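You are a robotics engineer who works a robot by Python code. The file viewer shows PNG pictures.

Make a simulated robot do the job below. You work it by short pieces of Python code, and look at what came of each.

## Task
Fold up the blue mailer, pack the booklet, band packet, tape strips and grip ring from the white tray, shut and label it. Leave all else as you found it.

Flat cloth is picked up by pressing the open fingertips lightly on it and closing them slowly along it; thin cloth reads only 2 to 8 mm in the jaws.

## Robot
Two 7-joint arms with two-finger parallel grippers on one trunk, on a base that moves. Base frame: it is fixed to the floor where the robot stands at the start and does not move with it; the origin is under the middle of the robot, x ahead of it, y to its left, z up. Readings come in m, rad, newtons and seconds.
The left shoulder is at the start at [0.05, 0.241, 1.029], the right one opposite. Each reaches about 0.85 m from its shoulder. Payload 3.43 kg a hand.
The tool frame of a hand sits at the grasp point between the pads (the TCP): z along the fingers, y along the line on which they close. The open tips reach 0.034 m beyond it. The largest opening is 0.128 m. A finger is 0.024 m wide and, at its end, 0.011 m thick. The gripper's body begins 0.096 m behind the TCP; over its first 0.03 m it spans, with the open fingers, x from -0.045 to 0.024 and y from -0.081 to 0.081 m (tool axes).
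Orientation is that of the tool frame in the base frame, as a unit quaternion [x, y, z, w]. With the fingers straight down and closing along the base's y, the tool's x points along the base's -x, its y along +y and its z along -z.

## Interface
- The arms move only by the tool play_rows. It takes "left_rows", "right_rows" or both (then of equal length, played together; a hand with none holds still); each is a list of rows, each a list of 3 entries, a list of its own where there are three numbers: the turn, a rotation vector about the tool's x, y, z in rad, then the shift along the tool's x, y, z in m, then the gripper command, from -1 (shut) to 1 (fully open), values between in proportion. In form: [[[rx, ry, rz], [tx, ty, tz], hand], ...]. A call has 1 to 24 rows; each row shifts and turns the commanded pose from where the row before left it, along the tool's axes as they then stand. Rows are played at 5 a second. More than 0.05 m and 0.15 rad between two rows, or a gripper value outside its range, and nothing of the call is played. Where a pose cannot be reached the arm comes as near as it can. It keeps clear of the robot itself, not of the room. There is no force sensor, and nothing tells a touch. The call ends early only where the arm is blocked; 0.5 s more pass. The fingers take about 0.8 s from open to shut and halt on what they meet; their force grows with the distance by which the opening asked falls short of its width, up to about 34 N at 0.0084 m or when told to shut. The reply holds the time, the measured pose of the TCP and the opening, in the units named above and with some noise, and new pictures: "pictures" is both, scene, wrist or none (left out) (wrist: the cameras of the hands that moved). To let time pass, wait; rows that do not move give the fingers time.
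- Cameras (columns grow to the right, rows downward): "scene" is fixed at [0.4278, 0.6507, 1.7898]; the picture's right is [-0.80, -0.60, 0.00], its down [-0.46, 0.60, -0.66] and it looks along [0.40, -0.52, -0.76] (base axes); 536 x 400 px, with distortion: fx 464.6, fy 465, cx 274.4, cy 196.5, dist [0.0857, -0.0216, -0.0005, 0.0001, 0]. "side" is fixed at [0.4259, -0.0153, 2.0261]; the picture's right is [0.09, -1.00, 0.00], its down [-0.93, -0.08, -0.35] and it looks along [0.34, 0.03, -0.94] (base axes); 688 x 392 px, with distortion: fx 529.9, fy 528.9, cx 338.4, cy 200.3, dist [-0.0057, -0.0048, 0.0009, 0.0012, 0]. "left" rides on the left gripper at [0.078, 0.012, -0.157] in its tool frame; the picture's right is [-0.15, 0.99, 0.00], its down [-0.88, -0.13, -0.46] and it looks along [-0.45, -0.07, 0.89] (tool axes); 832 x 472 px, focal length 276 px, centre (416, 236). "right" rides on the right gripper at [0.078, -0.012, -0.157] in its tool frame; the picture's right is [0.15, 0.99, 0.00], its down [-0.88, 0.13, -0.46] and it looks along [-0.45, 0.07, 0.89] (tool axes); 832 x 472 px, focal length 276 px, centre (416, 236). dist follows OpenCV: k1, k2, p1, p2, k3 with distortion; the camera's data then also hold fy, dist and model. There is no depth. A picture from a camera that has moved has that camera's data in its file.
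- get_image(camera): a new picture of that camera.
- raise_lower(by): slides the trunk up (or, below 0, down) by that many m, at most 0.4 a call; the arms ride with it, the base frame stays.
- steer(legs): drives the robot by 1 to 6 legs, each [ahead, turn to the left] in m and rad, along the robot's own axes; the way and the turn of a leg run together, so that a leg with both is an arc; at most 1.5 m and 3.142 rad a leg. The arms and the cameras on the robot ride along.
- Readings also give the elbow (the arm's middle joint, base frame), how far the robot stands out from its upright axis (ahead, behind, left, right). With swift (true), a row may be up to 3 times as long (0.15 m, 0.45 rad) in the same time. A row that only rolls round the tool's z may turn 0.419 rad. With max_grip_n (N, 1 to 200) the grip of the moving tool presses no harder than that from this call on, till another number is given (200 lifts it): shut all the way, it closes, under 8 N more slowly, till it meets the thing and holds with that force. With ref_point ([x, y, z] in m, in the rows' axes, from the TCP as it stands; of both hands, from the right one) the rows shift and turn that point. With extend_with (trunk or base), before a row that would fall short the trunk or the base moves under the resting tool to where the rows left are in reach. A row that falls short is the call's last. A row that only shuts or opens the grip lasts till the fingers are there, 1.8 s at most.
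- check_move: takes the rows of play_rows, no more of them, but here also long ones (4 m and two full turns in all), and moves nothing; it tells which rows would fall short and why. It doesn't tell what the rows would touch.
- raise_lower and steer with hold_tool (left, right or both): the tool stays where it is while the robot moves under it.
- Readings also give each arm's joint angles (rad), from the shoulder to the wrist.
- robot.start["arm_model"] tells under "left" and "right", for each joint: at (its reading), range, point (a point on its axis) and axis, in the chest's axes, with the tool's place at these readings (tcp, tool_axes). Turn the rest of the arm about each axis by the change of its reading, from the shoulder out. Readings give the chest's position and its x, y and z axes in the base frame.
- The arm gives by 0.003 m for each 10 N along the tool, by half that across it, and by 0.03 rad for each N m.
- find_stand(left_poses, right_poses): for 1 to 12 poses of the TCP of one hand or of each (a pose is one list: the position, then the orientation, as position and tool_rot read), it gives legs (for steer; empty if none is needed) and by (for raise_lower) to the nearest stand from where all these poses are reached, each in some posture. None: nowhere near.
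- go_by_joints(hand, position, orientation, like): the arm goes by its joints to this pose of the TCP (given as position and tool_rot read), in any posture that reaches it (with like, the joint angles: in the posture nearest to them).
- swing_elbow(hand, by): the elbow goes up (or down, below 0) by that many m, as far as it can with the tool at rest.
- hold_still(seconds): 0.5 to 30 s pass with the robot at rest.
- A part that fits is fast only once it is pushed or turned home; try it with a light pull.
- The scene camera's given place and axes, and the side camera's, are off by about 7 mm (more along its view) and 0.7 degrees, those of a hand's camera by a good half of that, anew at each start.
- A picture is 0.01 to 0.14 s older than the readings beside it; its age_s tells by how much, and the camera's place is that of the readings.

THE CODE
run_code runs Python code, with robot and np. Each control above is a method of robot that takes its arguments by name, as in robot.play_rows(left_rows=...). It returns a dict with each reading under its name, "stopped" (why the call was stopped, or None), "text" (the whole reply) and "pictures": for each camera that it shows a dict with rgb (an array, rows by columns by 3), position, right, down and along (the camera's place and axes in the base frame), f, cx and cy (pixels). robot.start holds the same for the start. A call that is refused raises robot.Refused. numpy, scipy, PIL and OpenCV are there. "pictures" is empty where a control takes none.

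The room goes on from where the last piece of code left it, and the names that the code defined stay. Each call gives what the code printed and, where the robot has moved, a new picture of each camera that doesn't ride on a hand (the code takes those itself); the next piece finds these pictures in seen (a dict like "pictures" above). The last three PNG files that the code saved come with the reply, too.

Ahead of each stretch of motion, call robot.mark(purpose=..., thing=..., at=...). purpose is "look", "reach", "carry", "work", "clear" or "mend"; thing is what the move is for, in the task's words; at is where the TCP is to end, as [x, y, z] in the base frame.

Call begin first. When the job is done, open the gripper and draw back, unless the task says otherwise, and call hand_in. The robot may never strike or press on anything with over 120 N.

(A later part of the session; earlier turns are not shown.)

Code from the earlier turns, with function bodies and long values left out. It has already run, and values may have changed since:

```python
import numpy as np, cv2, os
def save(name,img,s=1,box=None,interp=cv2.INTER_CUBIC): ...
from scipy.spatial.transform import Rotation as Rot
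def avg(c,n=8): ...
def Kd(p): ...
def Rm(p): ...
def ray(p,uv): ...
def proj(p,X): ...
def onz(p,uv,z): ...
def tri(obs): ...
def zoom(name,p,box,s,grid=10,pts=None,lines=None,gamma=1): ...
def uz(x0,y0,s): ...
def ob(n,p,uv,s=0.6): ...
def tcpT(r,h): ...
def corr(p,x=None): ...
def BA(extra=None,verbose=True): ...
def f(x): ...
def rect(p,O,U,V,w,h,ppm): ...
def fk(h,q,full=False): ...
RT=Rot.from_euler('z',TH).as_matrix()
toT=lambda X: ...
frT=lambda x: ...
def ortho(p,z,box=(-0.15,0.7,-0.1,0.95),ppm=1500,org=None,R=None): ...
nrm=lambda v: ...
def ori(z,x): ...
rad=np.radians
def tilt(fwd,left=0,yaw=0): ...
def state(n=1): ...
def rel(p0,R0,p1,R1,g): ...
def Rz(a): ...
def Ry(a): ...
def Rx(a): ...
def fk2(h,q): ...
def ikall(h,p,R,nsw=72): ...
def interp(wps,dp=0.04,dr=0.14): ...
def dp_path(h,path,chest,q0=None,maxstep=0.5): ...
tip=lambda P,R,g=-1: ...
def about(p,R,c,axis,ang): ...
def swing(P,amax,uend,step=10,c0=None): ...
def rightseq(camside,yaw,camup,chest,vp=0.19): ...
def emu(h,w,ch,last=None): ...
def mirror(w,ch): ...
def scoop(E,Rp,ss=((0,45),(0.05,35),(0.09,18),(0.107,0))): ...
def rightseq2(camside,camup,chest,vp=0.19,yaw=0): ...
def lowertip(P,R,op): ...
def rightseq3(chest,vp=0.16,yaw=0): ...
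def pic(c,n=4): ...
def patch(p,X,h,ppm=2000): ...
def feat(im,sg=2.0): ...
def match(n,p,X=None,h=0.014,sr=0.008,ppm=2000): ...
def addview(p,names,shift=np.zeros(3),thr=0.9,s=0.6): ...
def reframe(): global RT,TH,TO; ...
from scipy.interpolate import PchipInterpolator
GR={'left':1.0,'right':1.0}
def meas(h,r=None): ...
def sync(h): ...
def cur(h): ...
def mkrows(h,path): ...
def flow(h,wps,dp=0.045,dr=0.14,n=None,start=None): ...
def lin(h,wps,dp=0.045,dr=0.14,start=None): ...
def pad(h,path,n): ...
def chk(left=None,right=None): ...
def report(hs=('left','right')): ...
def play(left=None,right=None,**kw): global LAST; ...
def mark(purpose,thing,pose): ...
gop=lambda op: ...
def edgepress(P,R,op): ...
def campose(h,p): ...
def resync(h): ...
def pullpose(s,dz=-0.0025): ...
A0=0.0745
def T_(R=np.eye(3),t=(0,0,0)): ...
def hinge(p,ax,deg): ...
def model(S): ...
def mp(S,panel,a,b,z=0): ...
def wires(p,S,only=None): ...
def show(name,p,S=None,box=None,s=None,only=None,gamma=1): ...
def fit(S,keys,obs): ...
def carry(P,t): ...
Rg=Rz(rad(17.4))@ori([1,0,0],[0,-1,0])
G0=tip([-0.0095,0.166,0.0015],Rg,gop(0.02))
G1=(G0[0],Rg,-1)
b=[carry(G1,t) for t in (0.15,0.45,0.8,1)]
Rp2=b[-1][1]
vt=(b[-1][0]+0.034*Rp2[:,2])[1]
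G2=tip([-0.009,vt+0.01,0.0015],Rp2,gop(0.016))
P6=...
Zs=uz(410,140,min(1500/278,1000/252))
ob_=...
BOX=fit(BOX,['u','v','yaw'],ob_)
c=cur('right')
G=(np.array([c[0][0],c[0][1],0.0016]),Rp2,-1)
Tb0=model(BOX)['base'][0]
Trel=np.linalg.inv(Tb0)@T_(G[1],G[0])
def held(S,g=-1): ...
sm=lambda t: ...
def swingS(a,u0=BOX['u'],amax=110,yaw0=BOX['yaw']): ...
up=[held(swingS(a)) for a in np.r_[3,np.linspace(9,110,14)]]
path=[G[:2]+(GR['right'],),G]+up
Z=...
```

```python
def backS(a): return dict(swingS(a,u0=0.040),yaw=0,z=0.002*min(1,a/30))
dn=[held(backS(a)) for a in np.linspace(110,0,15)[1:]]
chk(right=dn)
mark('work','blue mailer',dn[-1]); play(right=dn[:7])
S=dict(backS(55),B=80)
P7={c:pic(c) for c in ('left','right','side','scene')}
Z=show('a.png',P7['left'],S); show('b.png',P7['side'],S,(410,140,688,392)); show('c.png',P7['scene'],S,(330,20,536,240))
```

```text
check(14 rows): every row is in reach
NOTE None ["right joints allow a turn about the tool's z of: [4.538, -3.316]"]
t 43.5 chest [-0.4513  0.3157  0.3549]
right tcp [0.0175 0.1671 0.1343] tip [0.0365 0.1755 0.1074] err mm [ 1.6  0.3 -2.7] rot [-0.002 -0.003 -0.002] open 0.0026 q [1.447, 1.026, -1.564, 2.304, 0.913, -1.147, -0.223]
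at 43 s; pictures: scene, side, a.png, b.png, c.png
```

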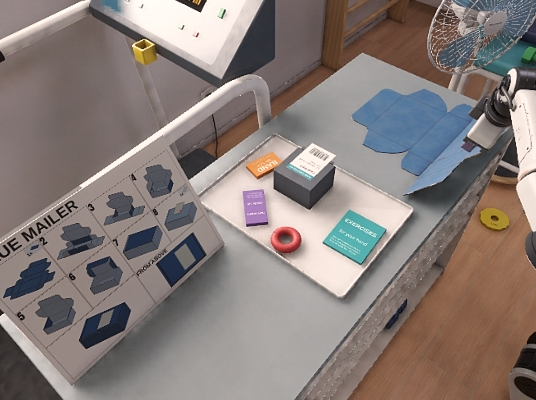

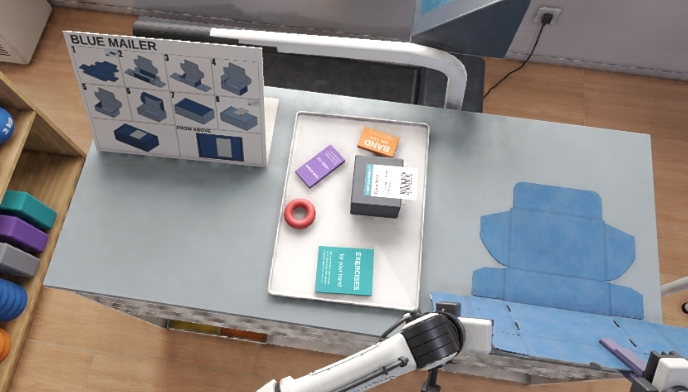

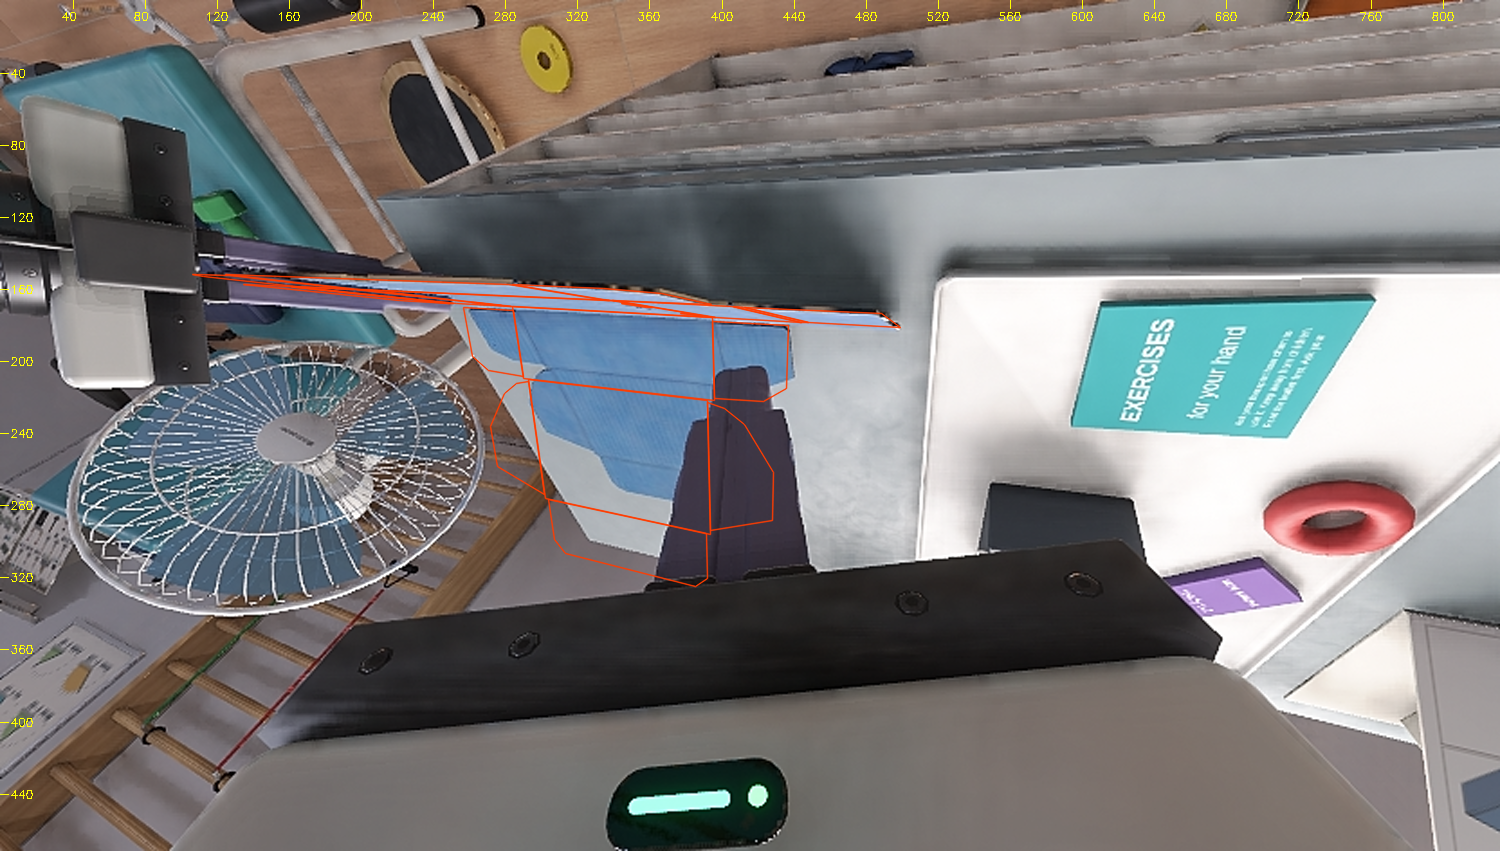

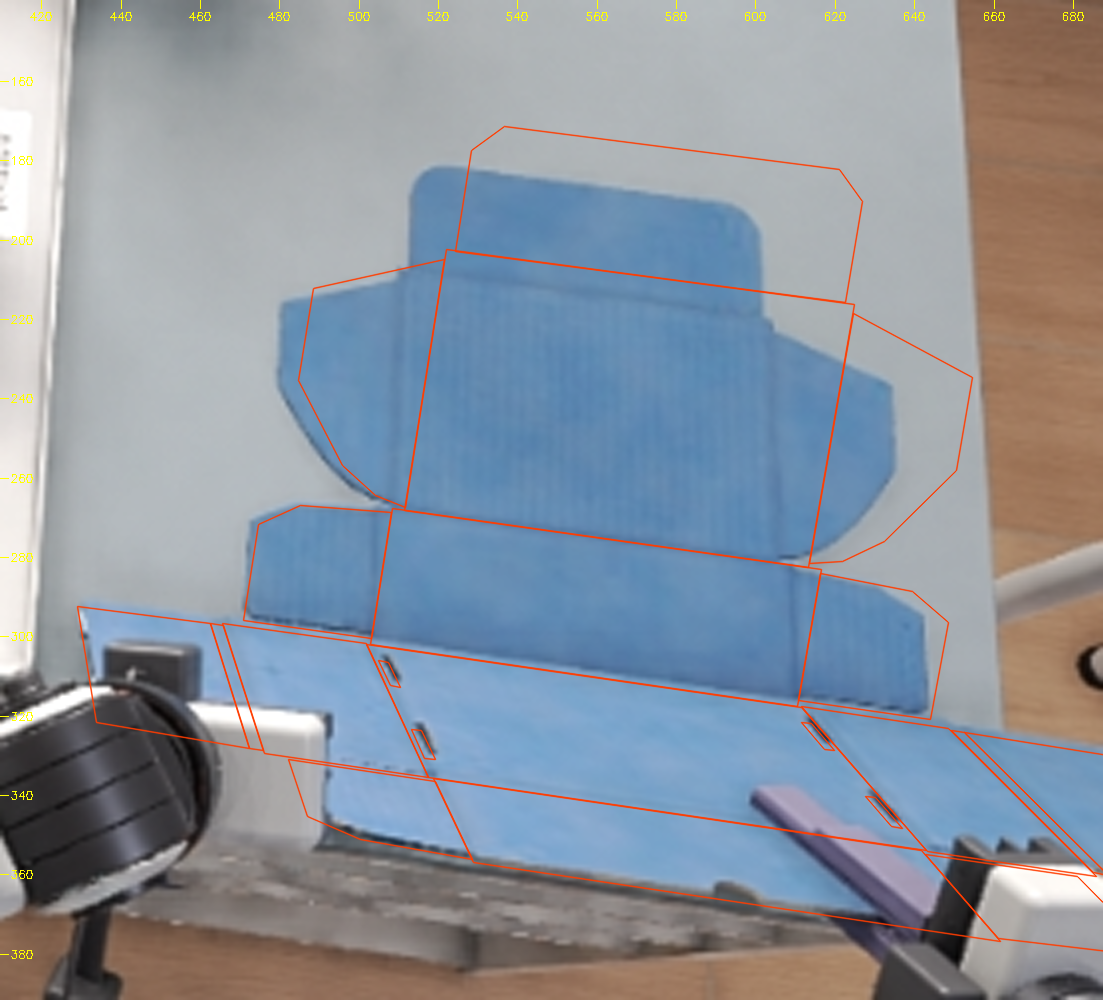

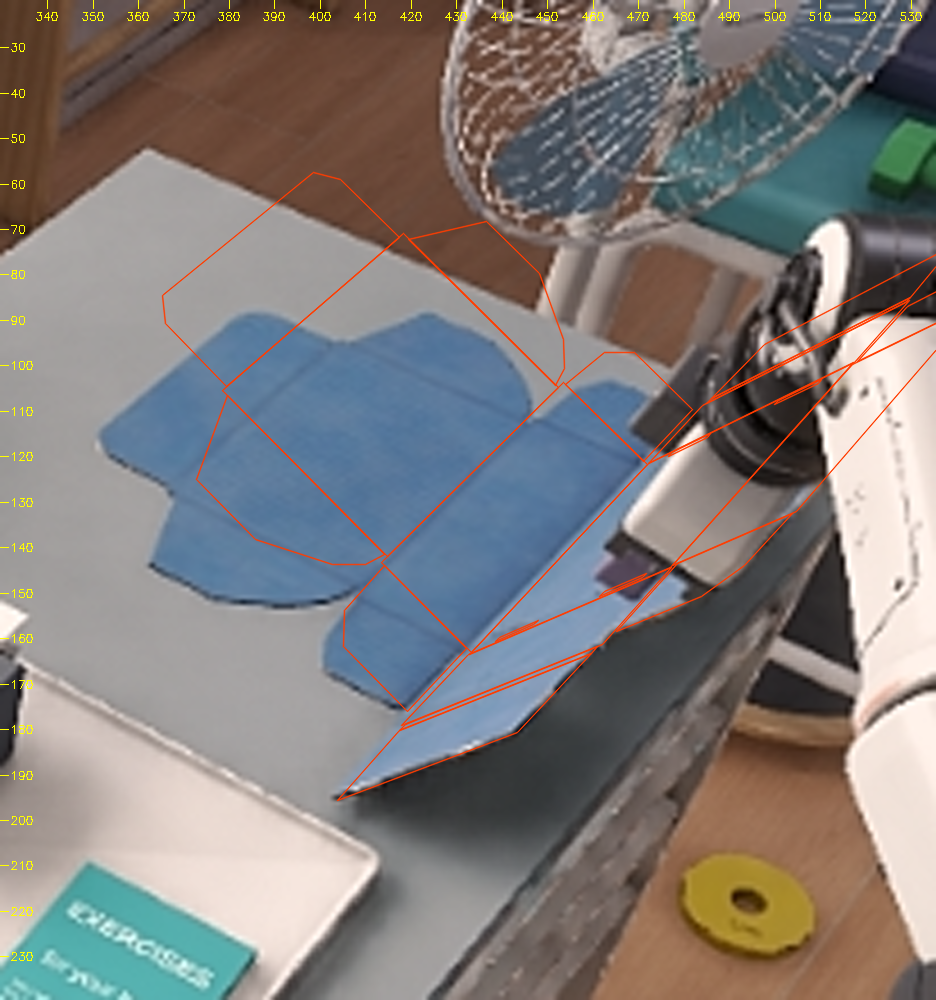

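```python
S=dict(backS(55),B=55,z=0)
Z=show('a.png',P7['left'],S,(240,130,520,300)); show('b.png',P7['side'],S,(450,160,688,340)); show('c.png',P7['scene'],S,(340,70,500,210))
```

```text
at 43 s; pictures: a.png, b.png, c.png
```

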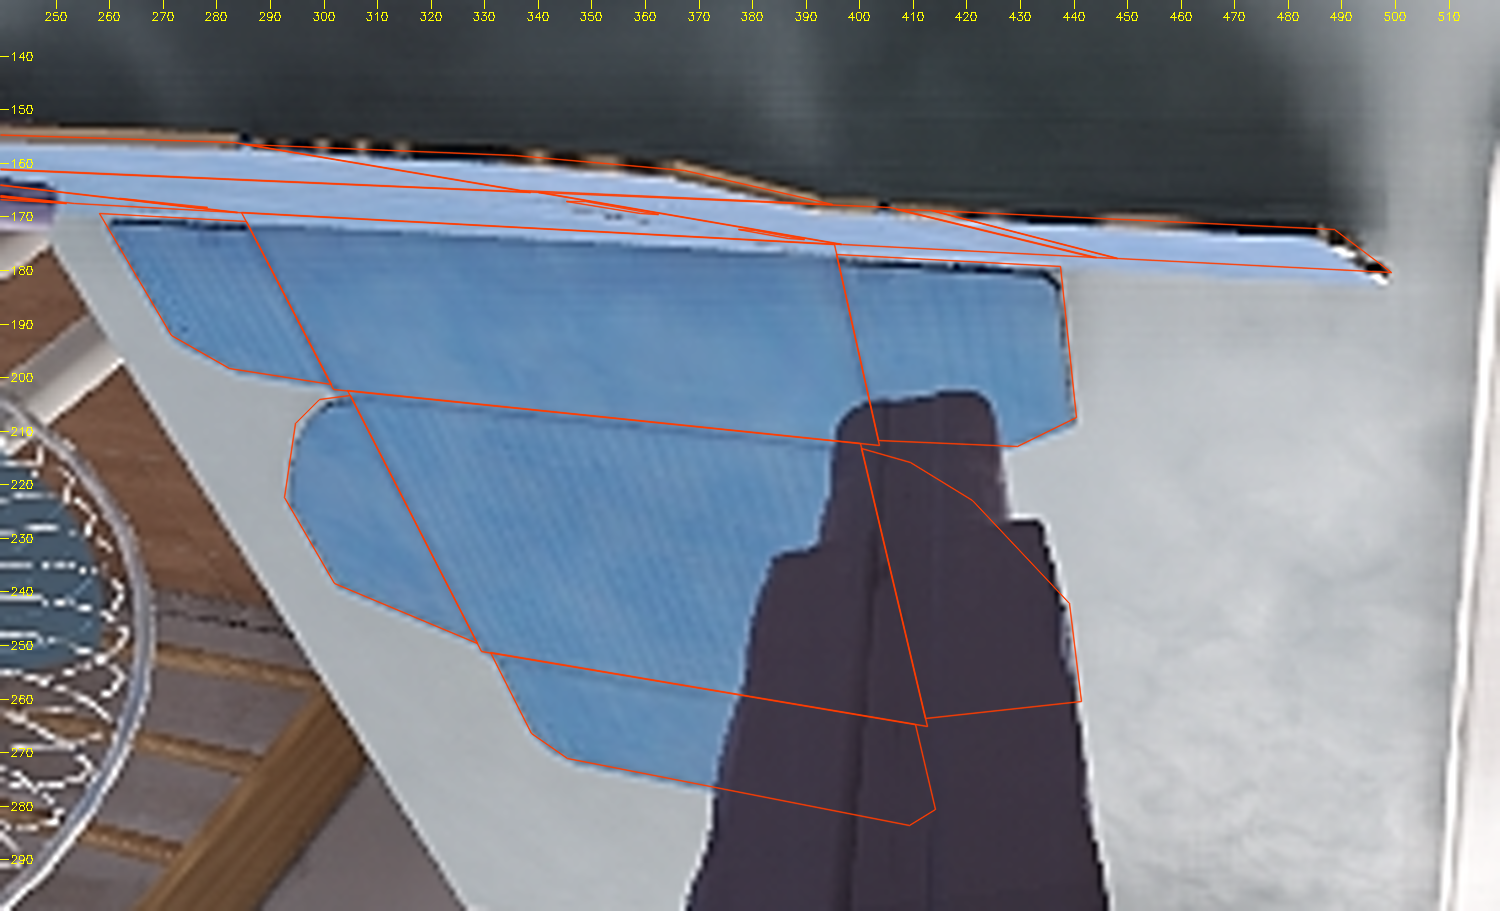

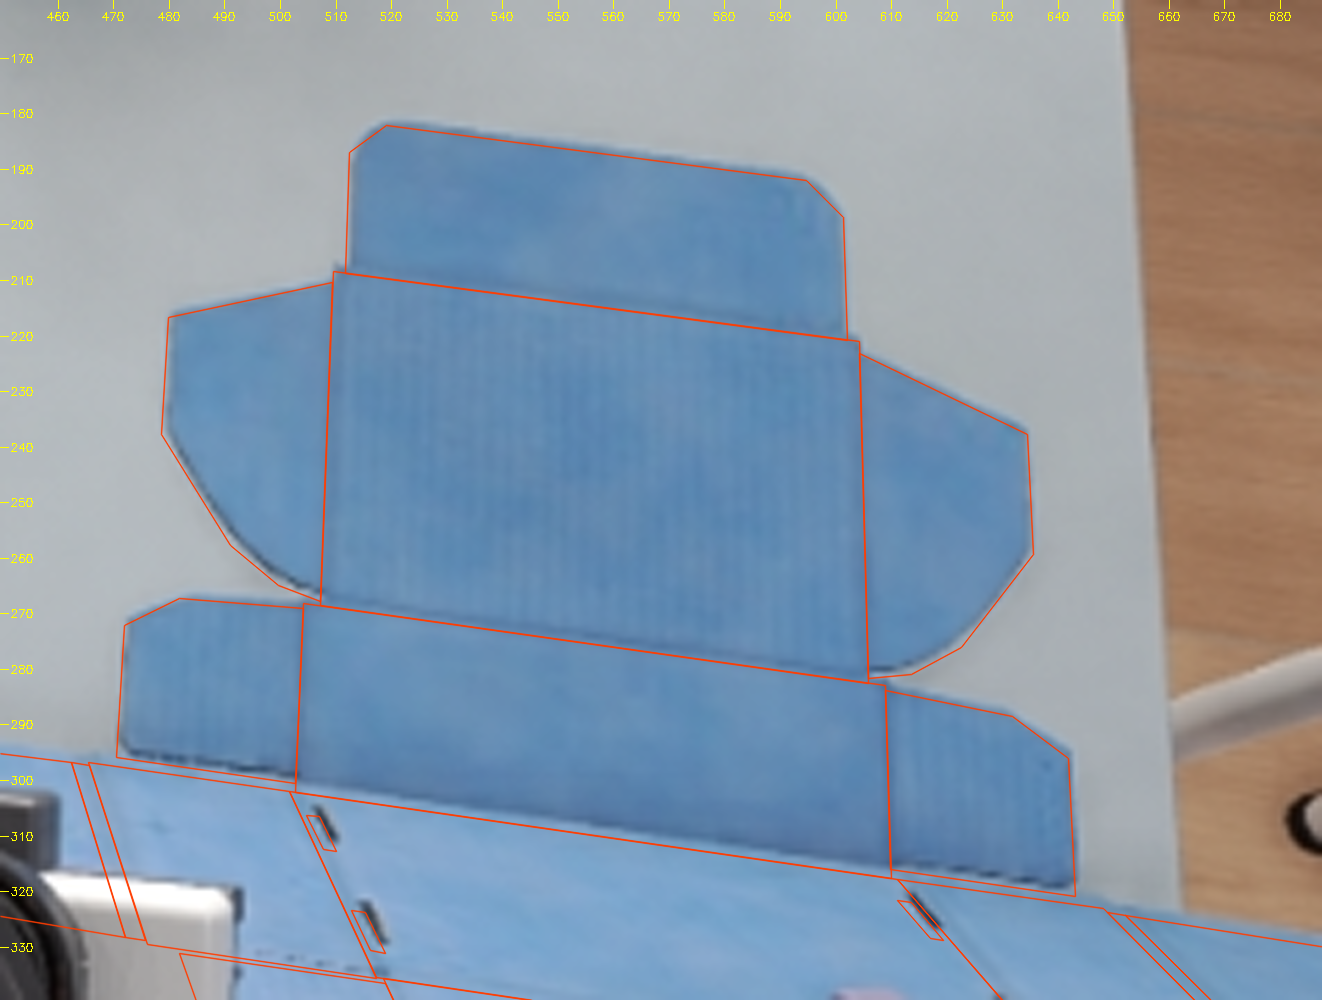

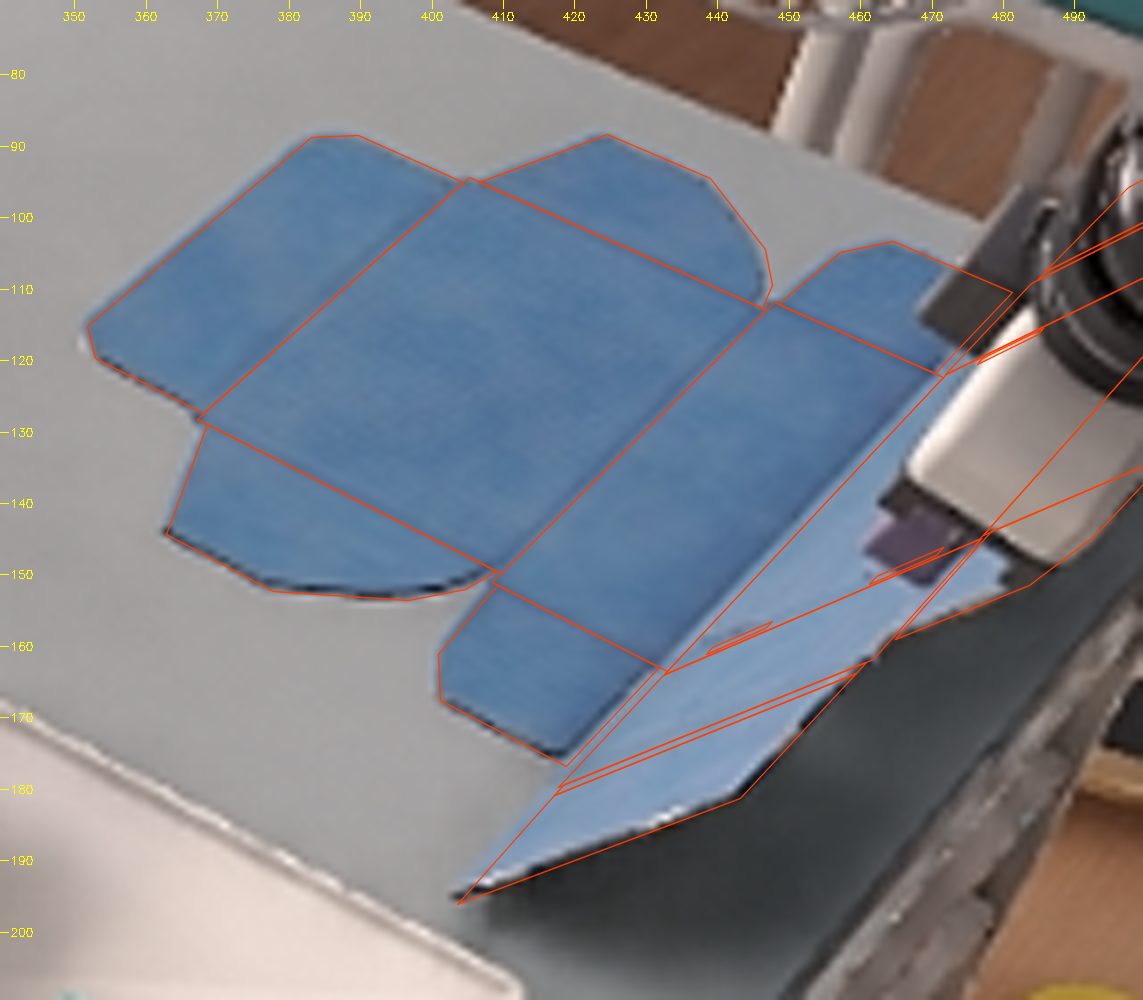

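```python
VB=BOX['v']
def crS(uc_,zc_,th,psi=None):
    if psi is None: psi=-np.degrees(np.arcsin(zc_/0.291))
    return dict(BOX,u=uc_-A0,z=zc_,pitch=th,yaw=0,B=th+psi)
def lhand(gam,dl): return ori([np.sin(rad(gam)),-np.cos(rad(gam))*np.cos(rad(dl)),-np.sin(rad(dl))],[-1,0,0])
def under(uc_,zc_,psi,s=0.16,off=0.015,gam=12,dl=5,b=0.088):
    ps=rad(psi); return tip([uc_+s*np.cos(ps)+off*np.sin(ps),VB+b,zc_+s*np.sin(ps)-off*np.cos(ps)],lhand(gam,dl))
Lw=tip([0.085,0.535,0.115],lhand(15,8))
l1=flow('left',[tip([0.04,0.53,0.18],ori([0.26,-0.7,-0.66],[-1,0,0])),Lw])
Sa=crS(0.04,0.225,72)
r1=flow('right',[held(crS(0.085,0.10,62)),held(Sa)])
psi0=Sa['B']-72; Lin=under(0.04,0.225,psi0,0.14,0.032,15)
l2=lin('left',[Lin],start=Lw)
keys=[(0.04,0.225,72,psi0,0.14,.032,15),(0.04,0.22,72,psi0+8,0.145,.015,15),(0.045,0.20,71,-10,0.155,.015,15),(0.06,0.15,68,18,0.16,.015,15),(0.09,0.08,58,35,0.16,.015,14),(0.115,0.02,45,48,0.16,.015,12),(0.1145,0.003,25,68,0.16,.015,8),(0.1145,0.001,0,93,0.16,.015,2)]
keys=np.array(keys); d=np.r_[0,np.cumsum([1,3,3,3,3,3,4])]; fK=PchipInterpolator(d,keys)
KK=fK(np.linspace(0,d[-1],25)[1:])
r2=[held(crS(*k[:4])) for k in KK]; l3=[under(k[0],k[1],k[3],k[4],k[5],k[6]) for k in KK]
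for nm,pth,st in (('r2',r2,held(Sa)),('l3',l3,Lin)):
    w=[st]+pth; print(nm,max(np.linalg.norm(a[0]-b[0]) for a,b in zip(w,w[1:])),max(Rot.from_matrix(a[1].T@b[1]).magnitude() for a,b in zip(w,w[1:])))
print(len(l1),len(r1),len(l2),Lin[0])
c=cur('right')
LL_=[l1[len(l1)//2],Lw,Lw,Lw,Lin]+l3[1::2]; RR_=[c,c,r1[len(r1)//2],r1[-1],r1[-1]]+r2[1::2]
chk(LL_,RR_)
```

```text
r2 0.025128831821458135 0.1028301969715866
l3 0.03128199705106071 0.02290549318647605
8 6 5 [0.0952 0.3476 0.0994]
check(17 rows): left hand would fall short: row 12, 13 (row 12: the arm is stretched; short by 0.005 m and 0.0 rad; another posture of the arm reaches the last pose; with extend_with the robot looks for a place from which the rows are in reach)
at 43 s; pictures: scene, side
```

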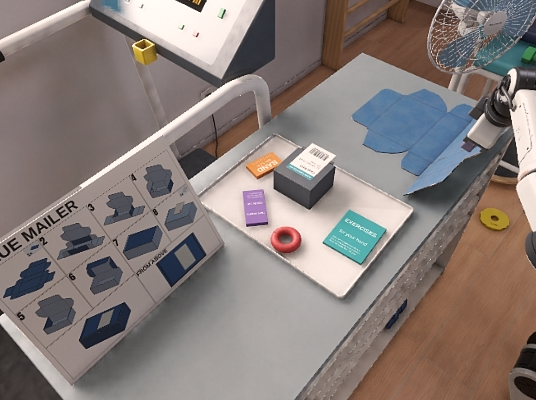

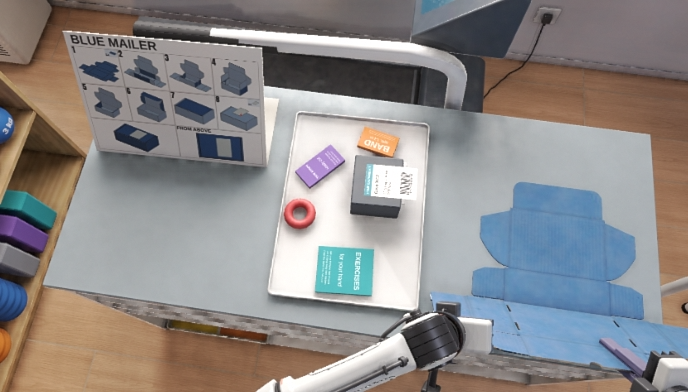

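```python
keys[3:6,6]=[17,19,19]; keys[3:,4]=0.153; keys[6,6]=11
fK=PchipInterpolator(d,keys); KK=fK(np.linspace(0,d[-1],25)[1:])
r2=[held(crS(*k[:4])) for k in KK]; l3=[under(k[0],k[1],k[3],k[4],k[5],k[6]) for k in KK]
LL_=[l1[len(l1)//2],Lw,Lw,Lw,Lin]+l3[1::2]; RR_=[c,c,r1[len(r1)//2],r1[-1],r1[-1]]+r2[1::2]
if chk(LL_,RR_):
    mark('reach','blue mailer',Lin); play(l1,[c]*5+r1)
    P8={k:pic(k) for k in ('left','side','scene')}
    Z=show('a.png',P8['left'],Sa); show('b.png',P8['side'],Sa,(410,140,688,392)); show('c.png',P8['scene'],Sa,(330,0,536,240))
```

```text
check(17 rows): every row is in reach
NOTE None ["left joints allow a turn about the tool's z of: [2.967, -3.316]", "right joints allow a turn about the tool's z of: [3.491, -2.618]"]
t 46.1 chest [-0.4502  0.3151  0.3565]
left tcp [0.0768 0.5674 0.1182] tip [0.0858 0.5349 0.1134] err mm [ 0.6 -0.1 -1.5] rot [-0.     0.003  0.005] open 0.0002 q [0.876, 1.021, -1.171, 1.218, 2.871, -1.136, -0.318]
right tcp [-0.0084  0.1666  0.3785] tip [0.0016 0.1751 0.3471] err mm [ 1.6 -0.2 -2.9] rot [-0.001  0.005  0.005] open 0.0026 q [1.957, 0.808, -1.236, 1.848, 1.848, -1.709, -0.45]
at 46 s; pictures: scene, side, a.png, b.png, c.png
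```

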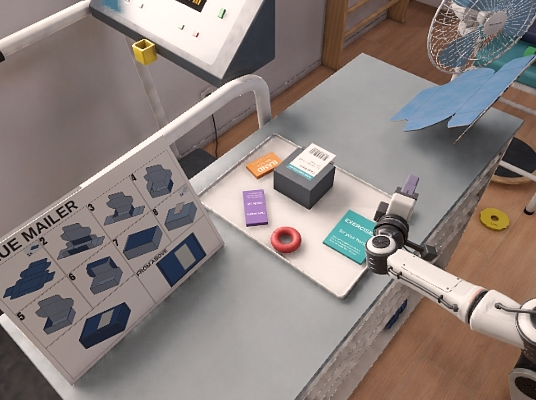

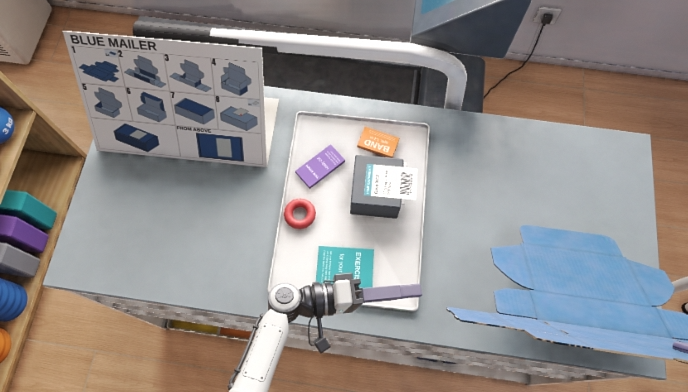

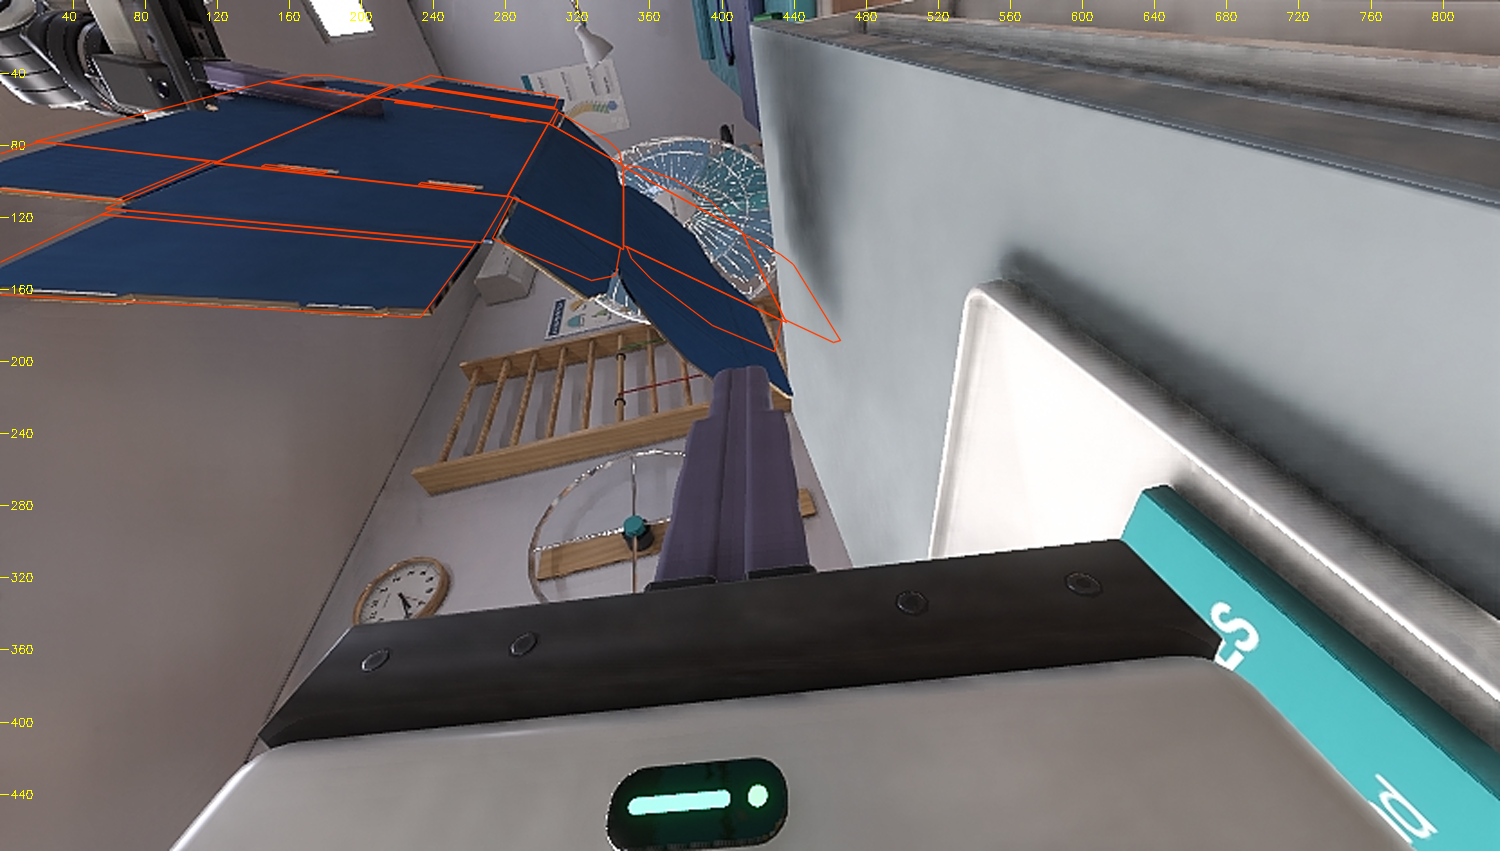

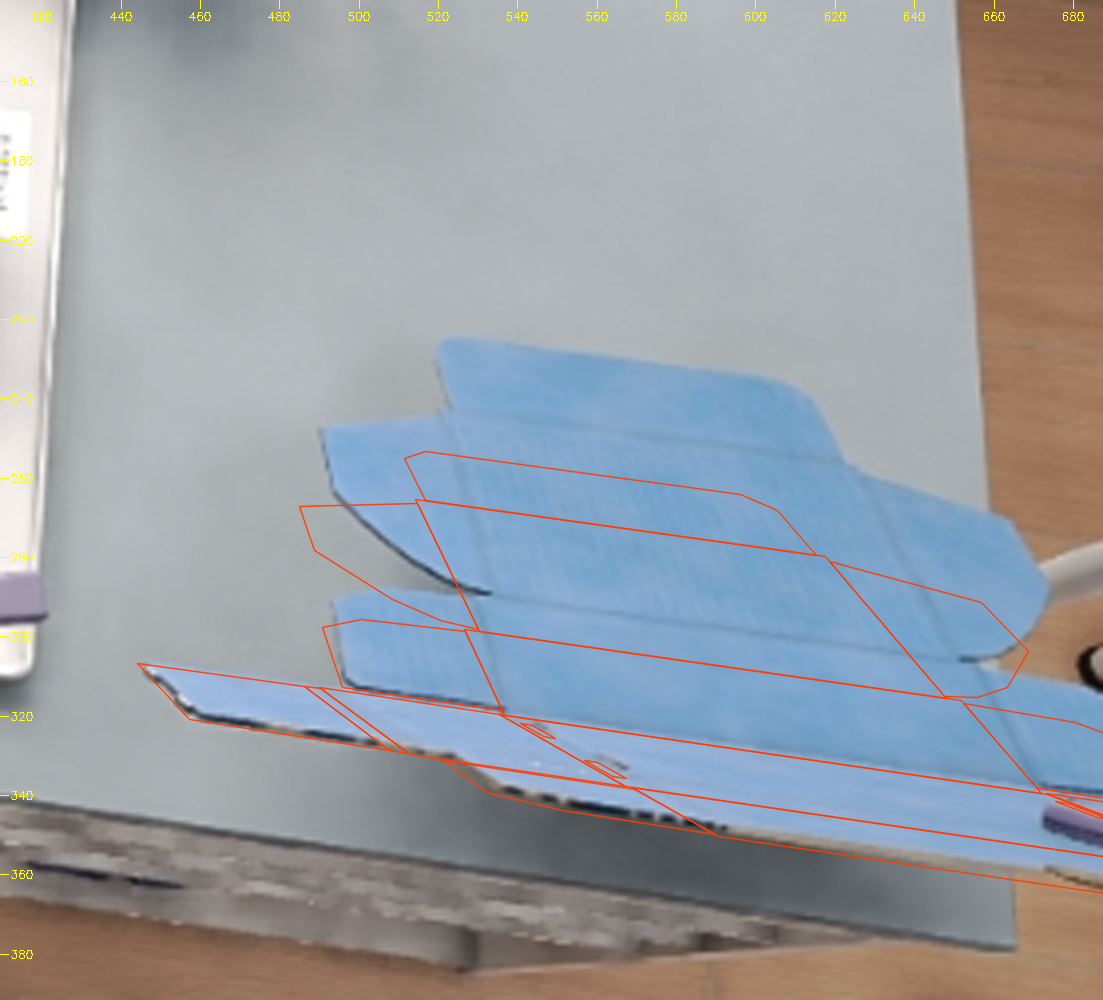

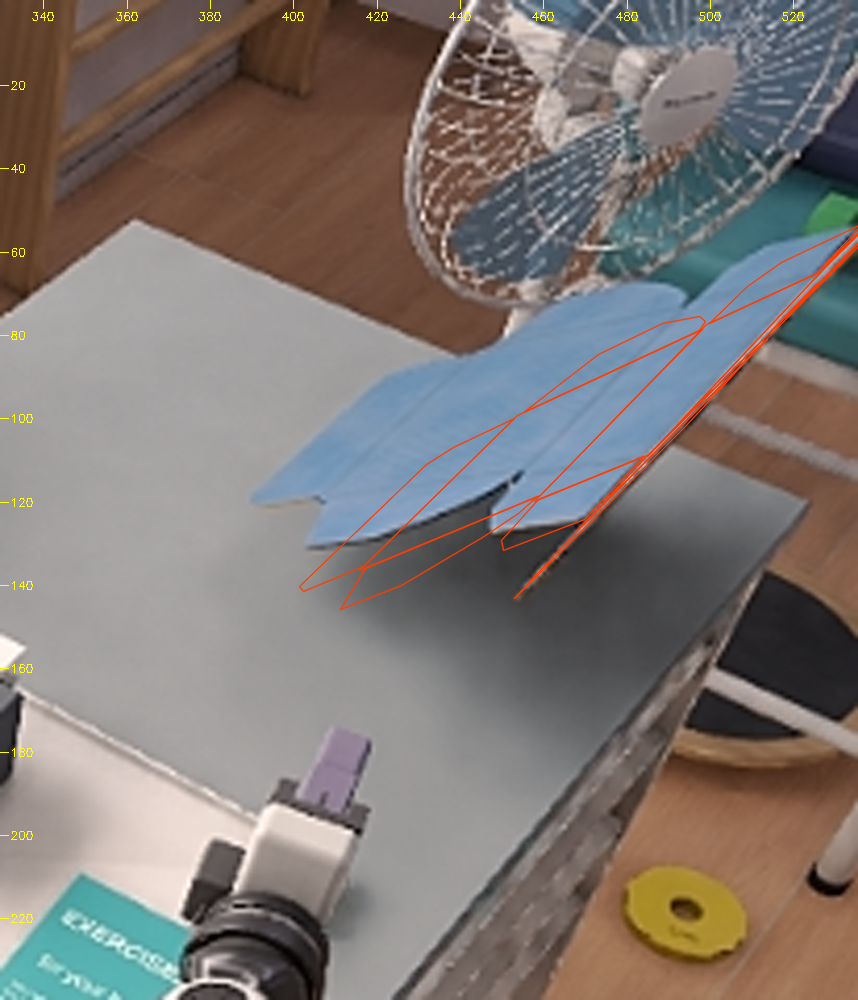

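```python
Zs=uz(410,140,min(1500/278,1000/252)); Zc=uz(330,0,min(1500/206,1000/240))
ob_=[(P8['side'],Zs(320,429),'wL',.265,.175),(P8['side'],Zs(1008,518),'wR',.265,-.175),(P8['side'],Zs(492,594),'lid',.1512,.108),(P8['side'],Zs(955,660),'lid',.1512,-.108),(P8['side'],Zs(450,338),'flap',.3657,.088),
(P8['scene'],Zc(305,547),'wL',.265,.175),(P8['scene'],Zc(517,473),'lid',.1512,.108),(P8['scene'],Zc(490,533),'eBL',.132,.185),(P8['left'],Z(791,397),'flap',.3657,.088),(P8['left'],Z(432,315),'iL',.0685,.2765),(P8['left'],Z(512,197),'base',.0745,.1172)]
S=fit(dict(Sa,B=38),['u','z','B','lid'],ob_)
show('a.png',P8['left'],S,(200,20,480,240))
```

```text
{'u': -0.0338, 'z': 0.2207, 'B': 37.1668, 'lid': -0.9759} res [0.8 1.  1.2 0.6 1.5 0.7 1.2 0.4 1.  0.9 1. ]
at 46 s; pictures: a.png
```

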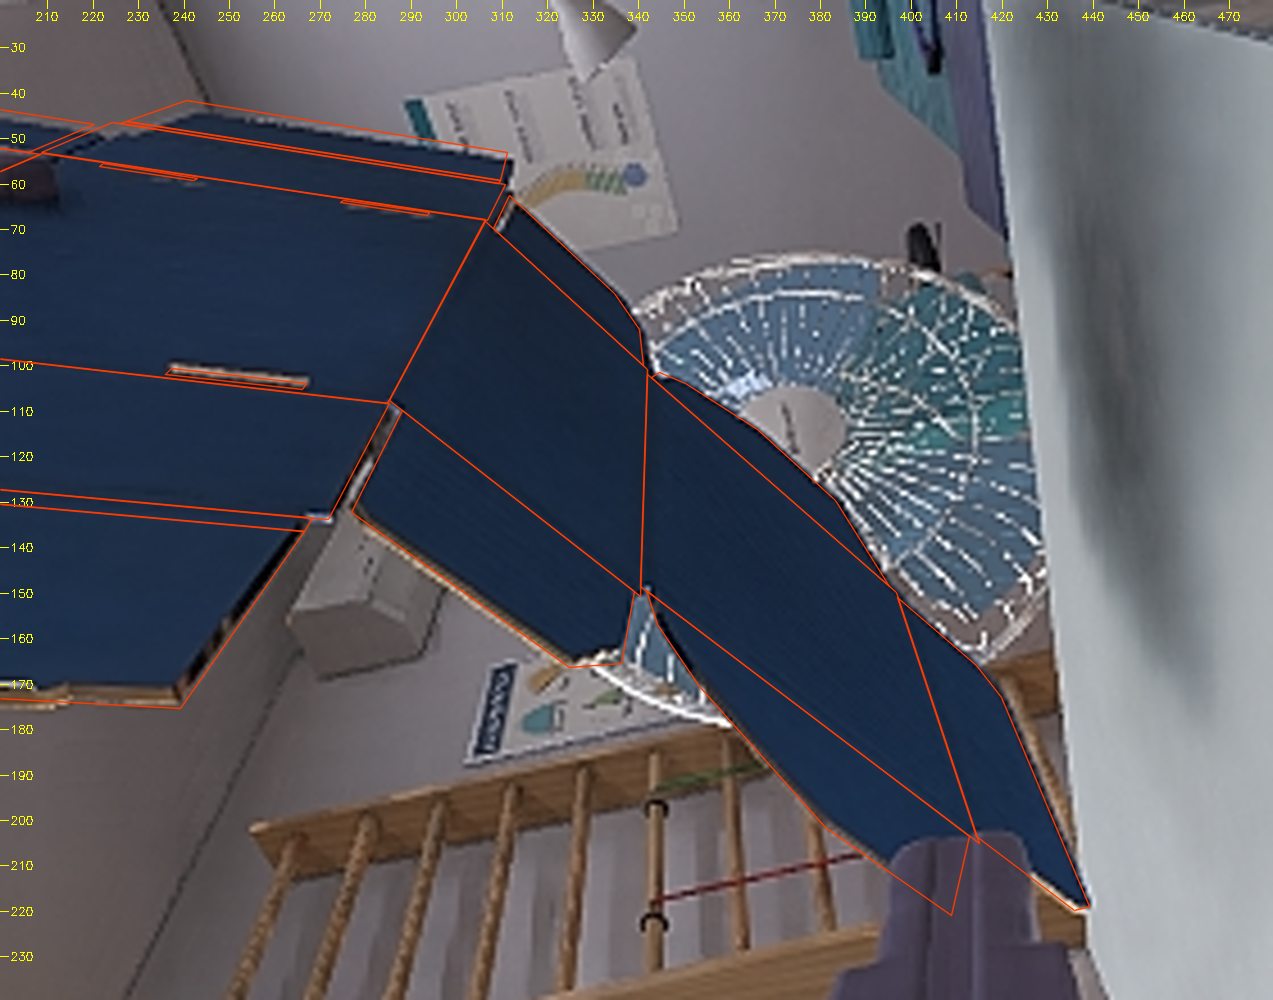

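```python
resync('left')
keys=np.array([(0.04,0.225,72,-35,0.125,.032,15,5),(0.04,0.223,72,-29,0.125,.014,15,1),(0.045,0.213,72,-5,0.125,.014,15,-10),(0.05,0.198,70,20,0.125,.014,15,-17),(0.07,0.165,52,39.5,0.125,.014,14,-18)])
d=np.r_[0,np.cumsum([1,3,3,3])]; KK=PchipInterpolator(d,keys)(np.arange(1,11))
U=lambda k:under(k[0],k[1]-0.003,k[3],k[4],k[5],k[6],k[7])
Lin=U(keys[0]); l2=lin('left',[Lin])
l3=[U(k) for k in KK]; r2=[held(crS(*k[:4])) for k in KK]
kk=keys[-1].copy(); kk[5]=0.034; l3.append(U(kk))
c=cur('right')
if chk(l2+l3,[c]*len(l2)+r2):
    mark('work','blue mailer',l3[-1]); play(l2+l3,[c]*len(l2)+r2)
    S=crS(*keys[-1][:4]); S['z']-=0.003
    P8={k:pic(k) for k in ('left','side','scene')}
    Z=show('a.png',P8['left'],S); show('b.png',P8['side'],S,(410,140,688,392)); show('c.png',P8['scene'],S,(330,0,536,240))
```

```text
left cam-reading mm [1.5 1.  0.1]
check(16 rows): every row is in reach
NOTE None ["left joints allow a turn about the tool's z of: [2.967, -3.142]", "right joints allow a turn about the tool's z of: [3.142, -2.793]"]
t 49.8 chest [-0.4511  0.3161  0.3549]
left tcp [0.1804 0.3453 0.2022] tip [0.1885 0.314  0.2127] err mm [ 0.5 -0.9 -2.6] rot [-0.001 -0.001 -0.   ] open 0.0002 q [0.815, 0.201, -0.511, 0.833, 2.428, -1.148, -0.106]
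right tcp [-0.0273  0.1673  0.2953] tip [-0.007   0.1759  0.2694] err mm [2.8 0.5 0.4] rot [ 0.002 -0.002 -0.002] open 0.0026 q [1.819, 1.038, -1.311, 2.398, 1.408, -1.419, -0.23]
at 50 s; pictures: scene, side, a.png, b.png, c.png
```

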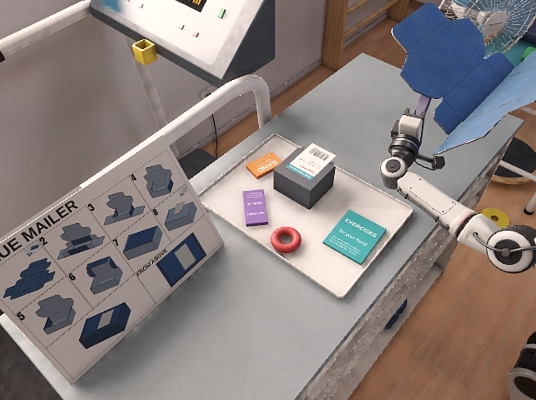

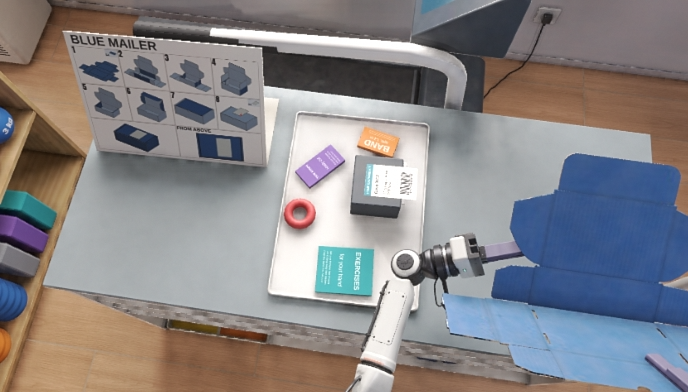

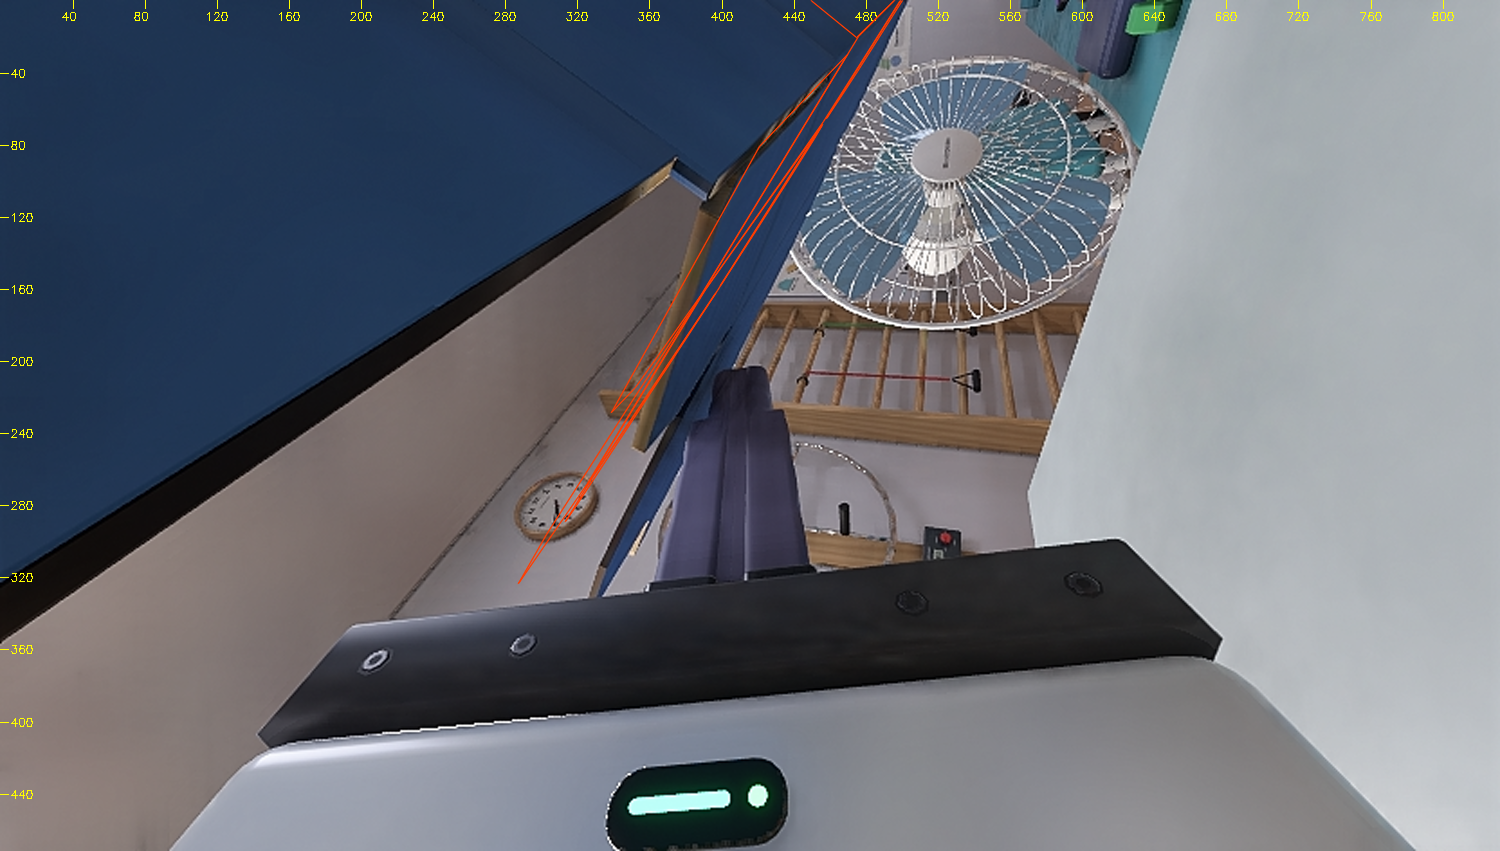

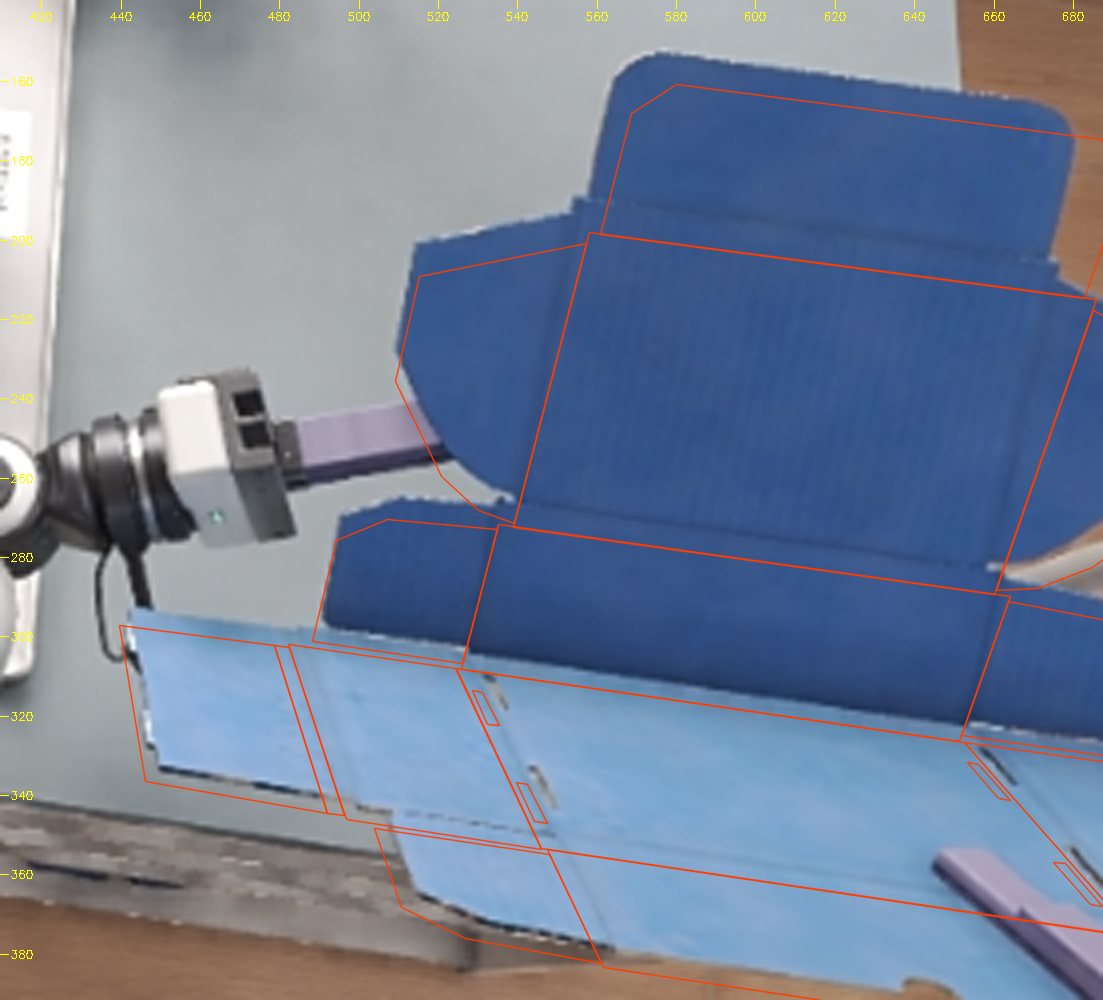

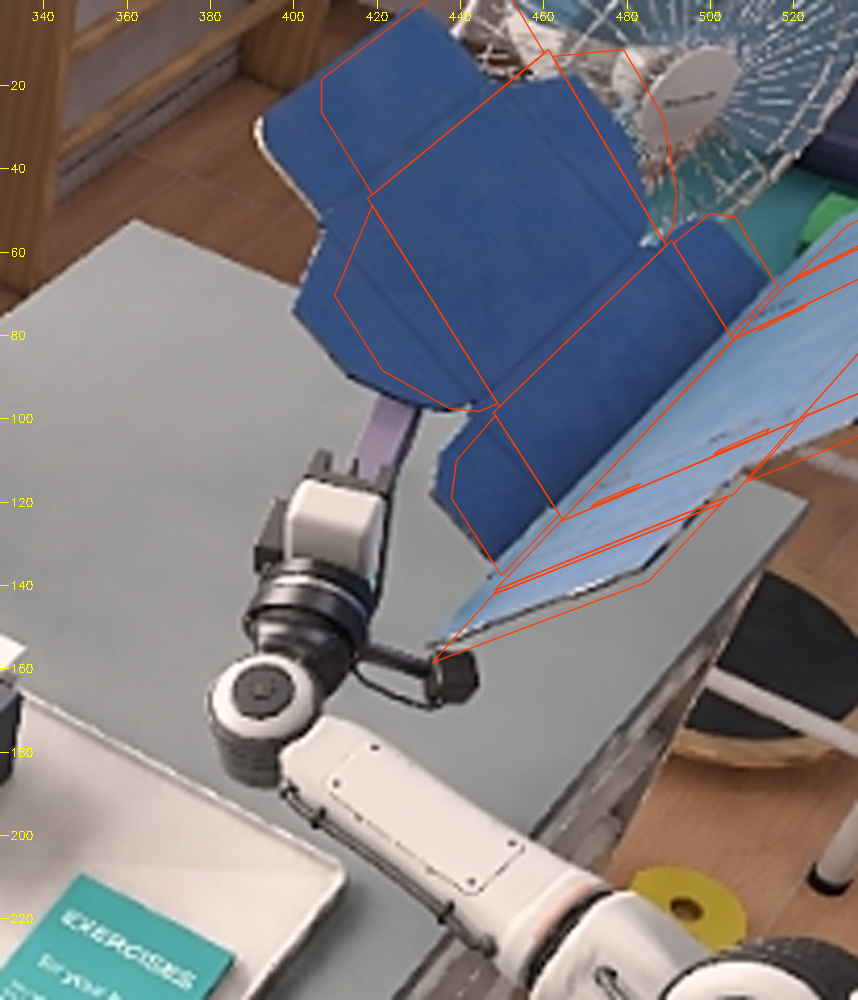

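```python
sd_,sc_=P8['side'],P8['scene']
ob_=[(sd_,Zs(414,243),'wL',.265,.175),(sd_,Zs(513,498),'lid',.1512,.108),(sd_,Zs(988,568),'lid',.1512,-.108),(sd_,Zs(573,197),'lid',.2957,.108),(sd_,Zs(1058,262),'lid',.2957,-.108),
(sd_,Zs(497,691),'base',.0395,.112),(sd_,Zs(543,786),'base',-.0395,.112),(sd_,Zs(998,766),'base',.0395,-.112),(sd_,Zs(128,606),'iL',.0685,.2765),(sd_,Zs(157,767),'iL',-.0685,.2765),(sd_,Zs(340,516),'eBL',.132,.185),
(sc_,Zc(293,311),'wL',.265,.175),(sc_,Zc(478,403),'lid',.1512,.108),(sc_,Zc(640,245),'lid',.1512,-.108),(sc_,Zc(430,492),'eBL',.132,.185),(sc_,Zc(426,647),'iL',.0685,.2765),(sc_,Zc(640,571),'iL',-.0685,.2765),(sc_,Zc(617,491),'base',.0395,.112),(sc_,Zc(733,436),'base',-.0395,.112)]
S=fit(dict(S),['u','v','z','yaw','pitch','B','lid','oL','wL','eBL'],ob_)
print('cam',toT(P8['left']['position']),'crease',S['u']+A0,S['z'])
show('a.png',P8['left'],S); show('b.png',P8['side'],S,(410,140,688,392)); show('c.png',P8['scene'],S,(330,0,536,240))
```

```text
{'u': 0.0029, 'v': 0.2231, 'z': 0.164, 'yaw': 0.0416, 'pitch': 50.9399, 'B': 80.6343, 'lid': -0.5698, 'oL': 0.5167, 'wL': 3.1901, 'eBL': -0.2693} res [0.3 0.8 0.5 0.2 0.4 0.6 1.  0.1 0.6 0.2 0.3 0.3 0.8 0.3 0.5 0.6 0.3 2.2 0.8]
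cam [0.0661 0.4703 0.1483] crease 0.07738789190076742 0.16400925727599105
at 50 s; pictures: a.png, b.png, c.png
```

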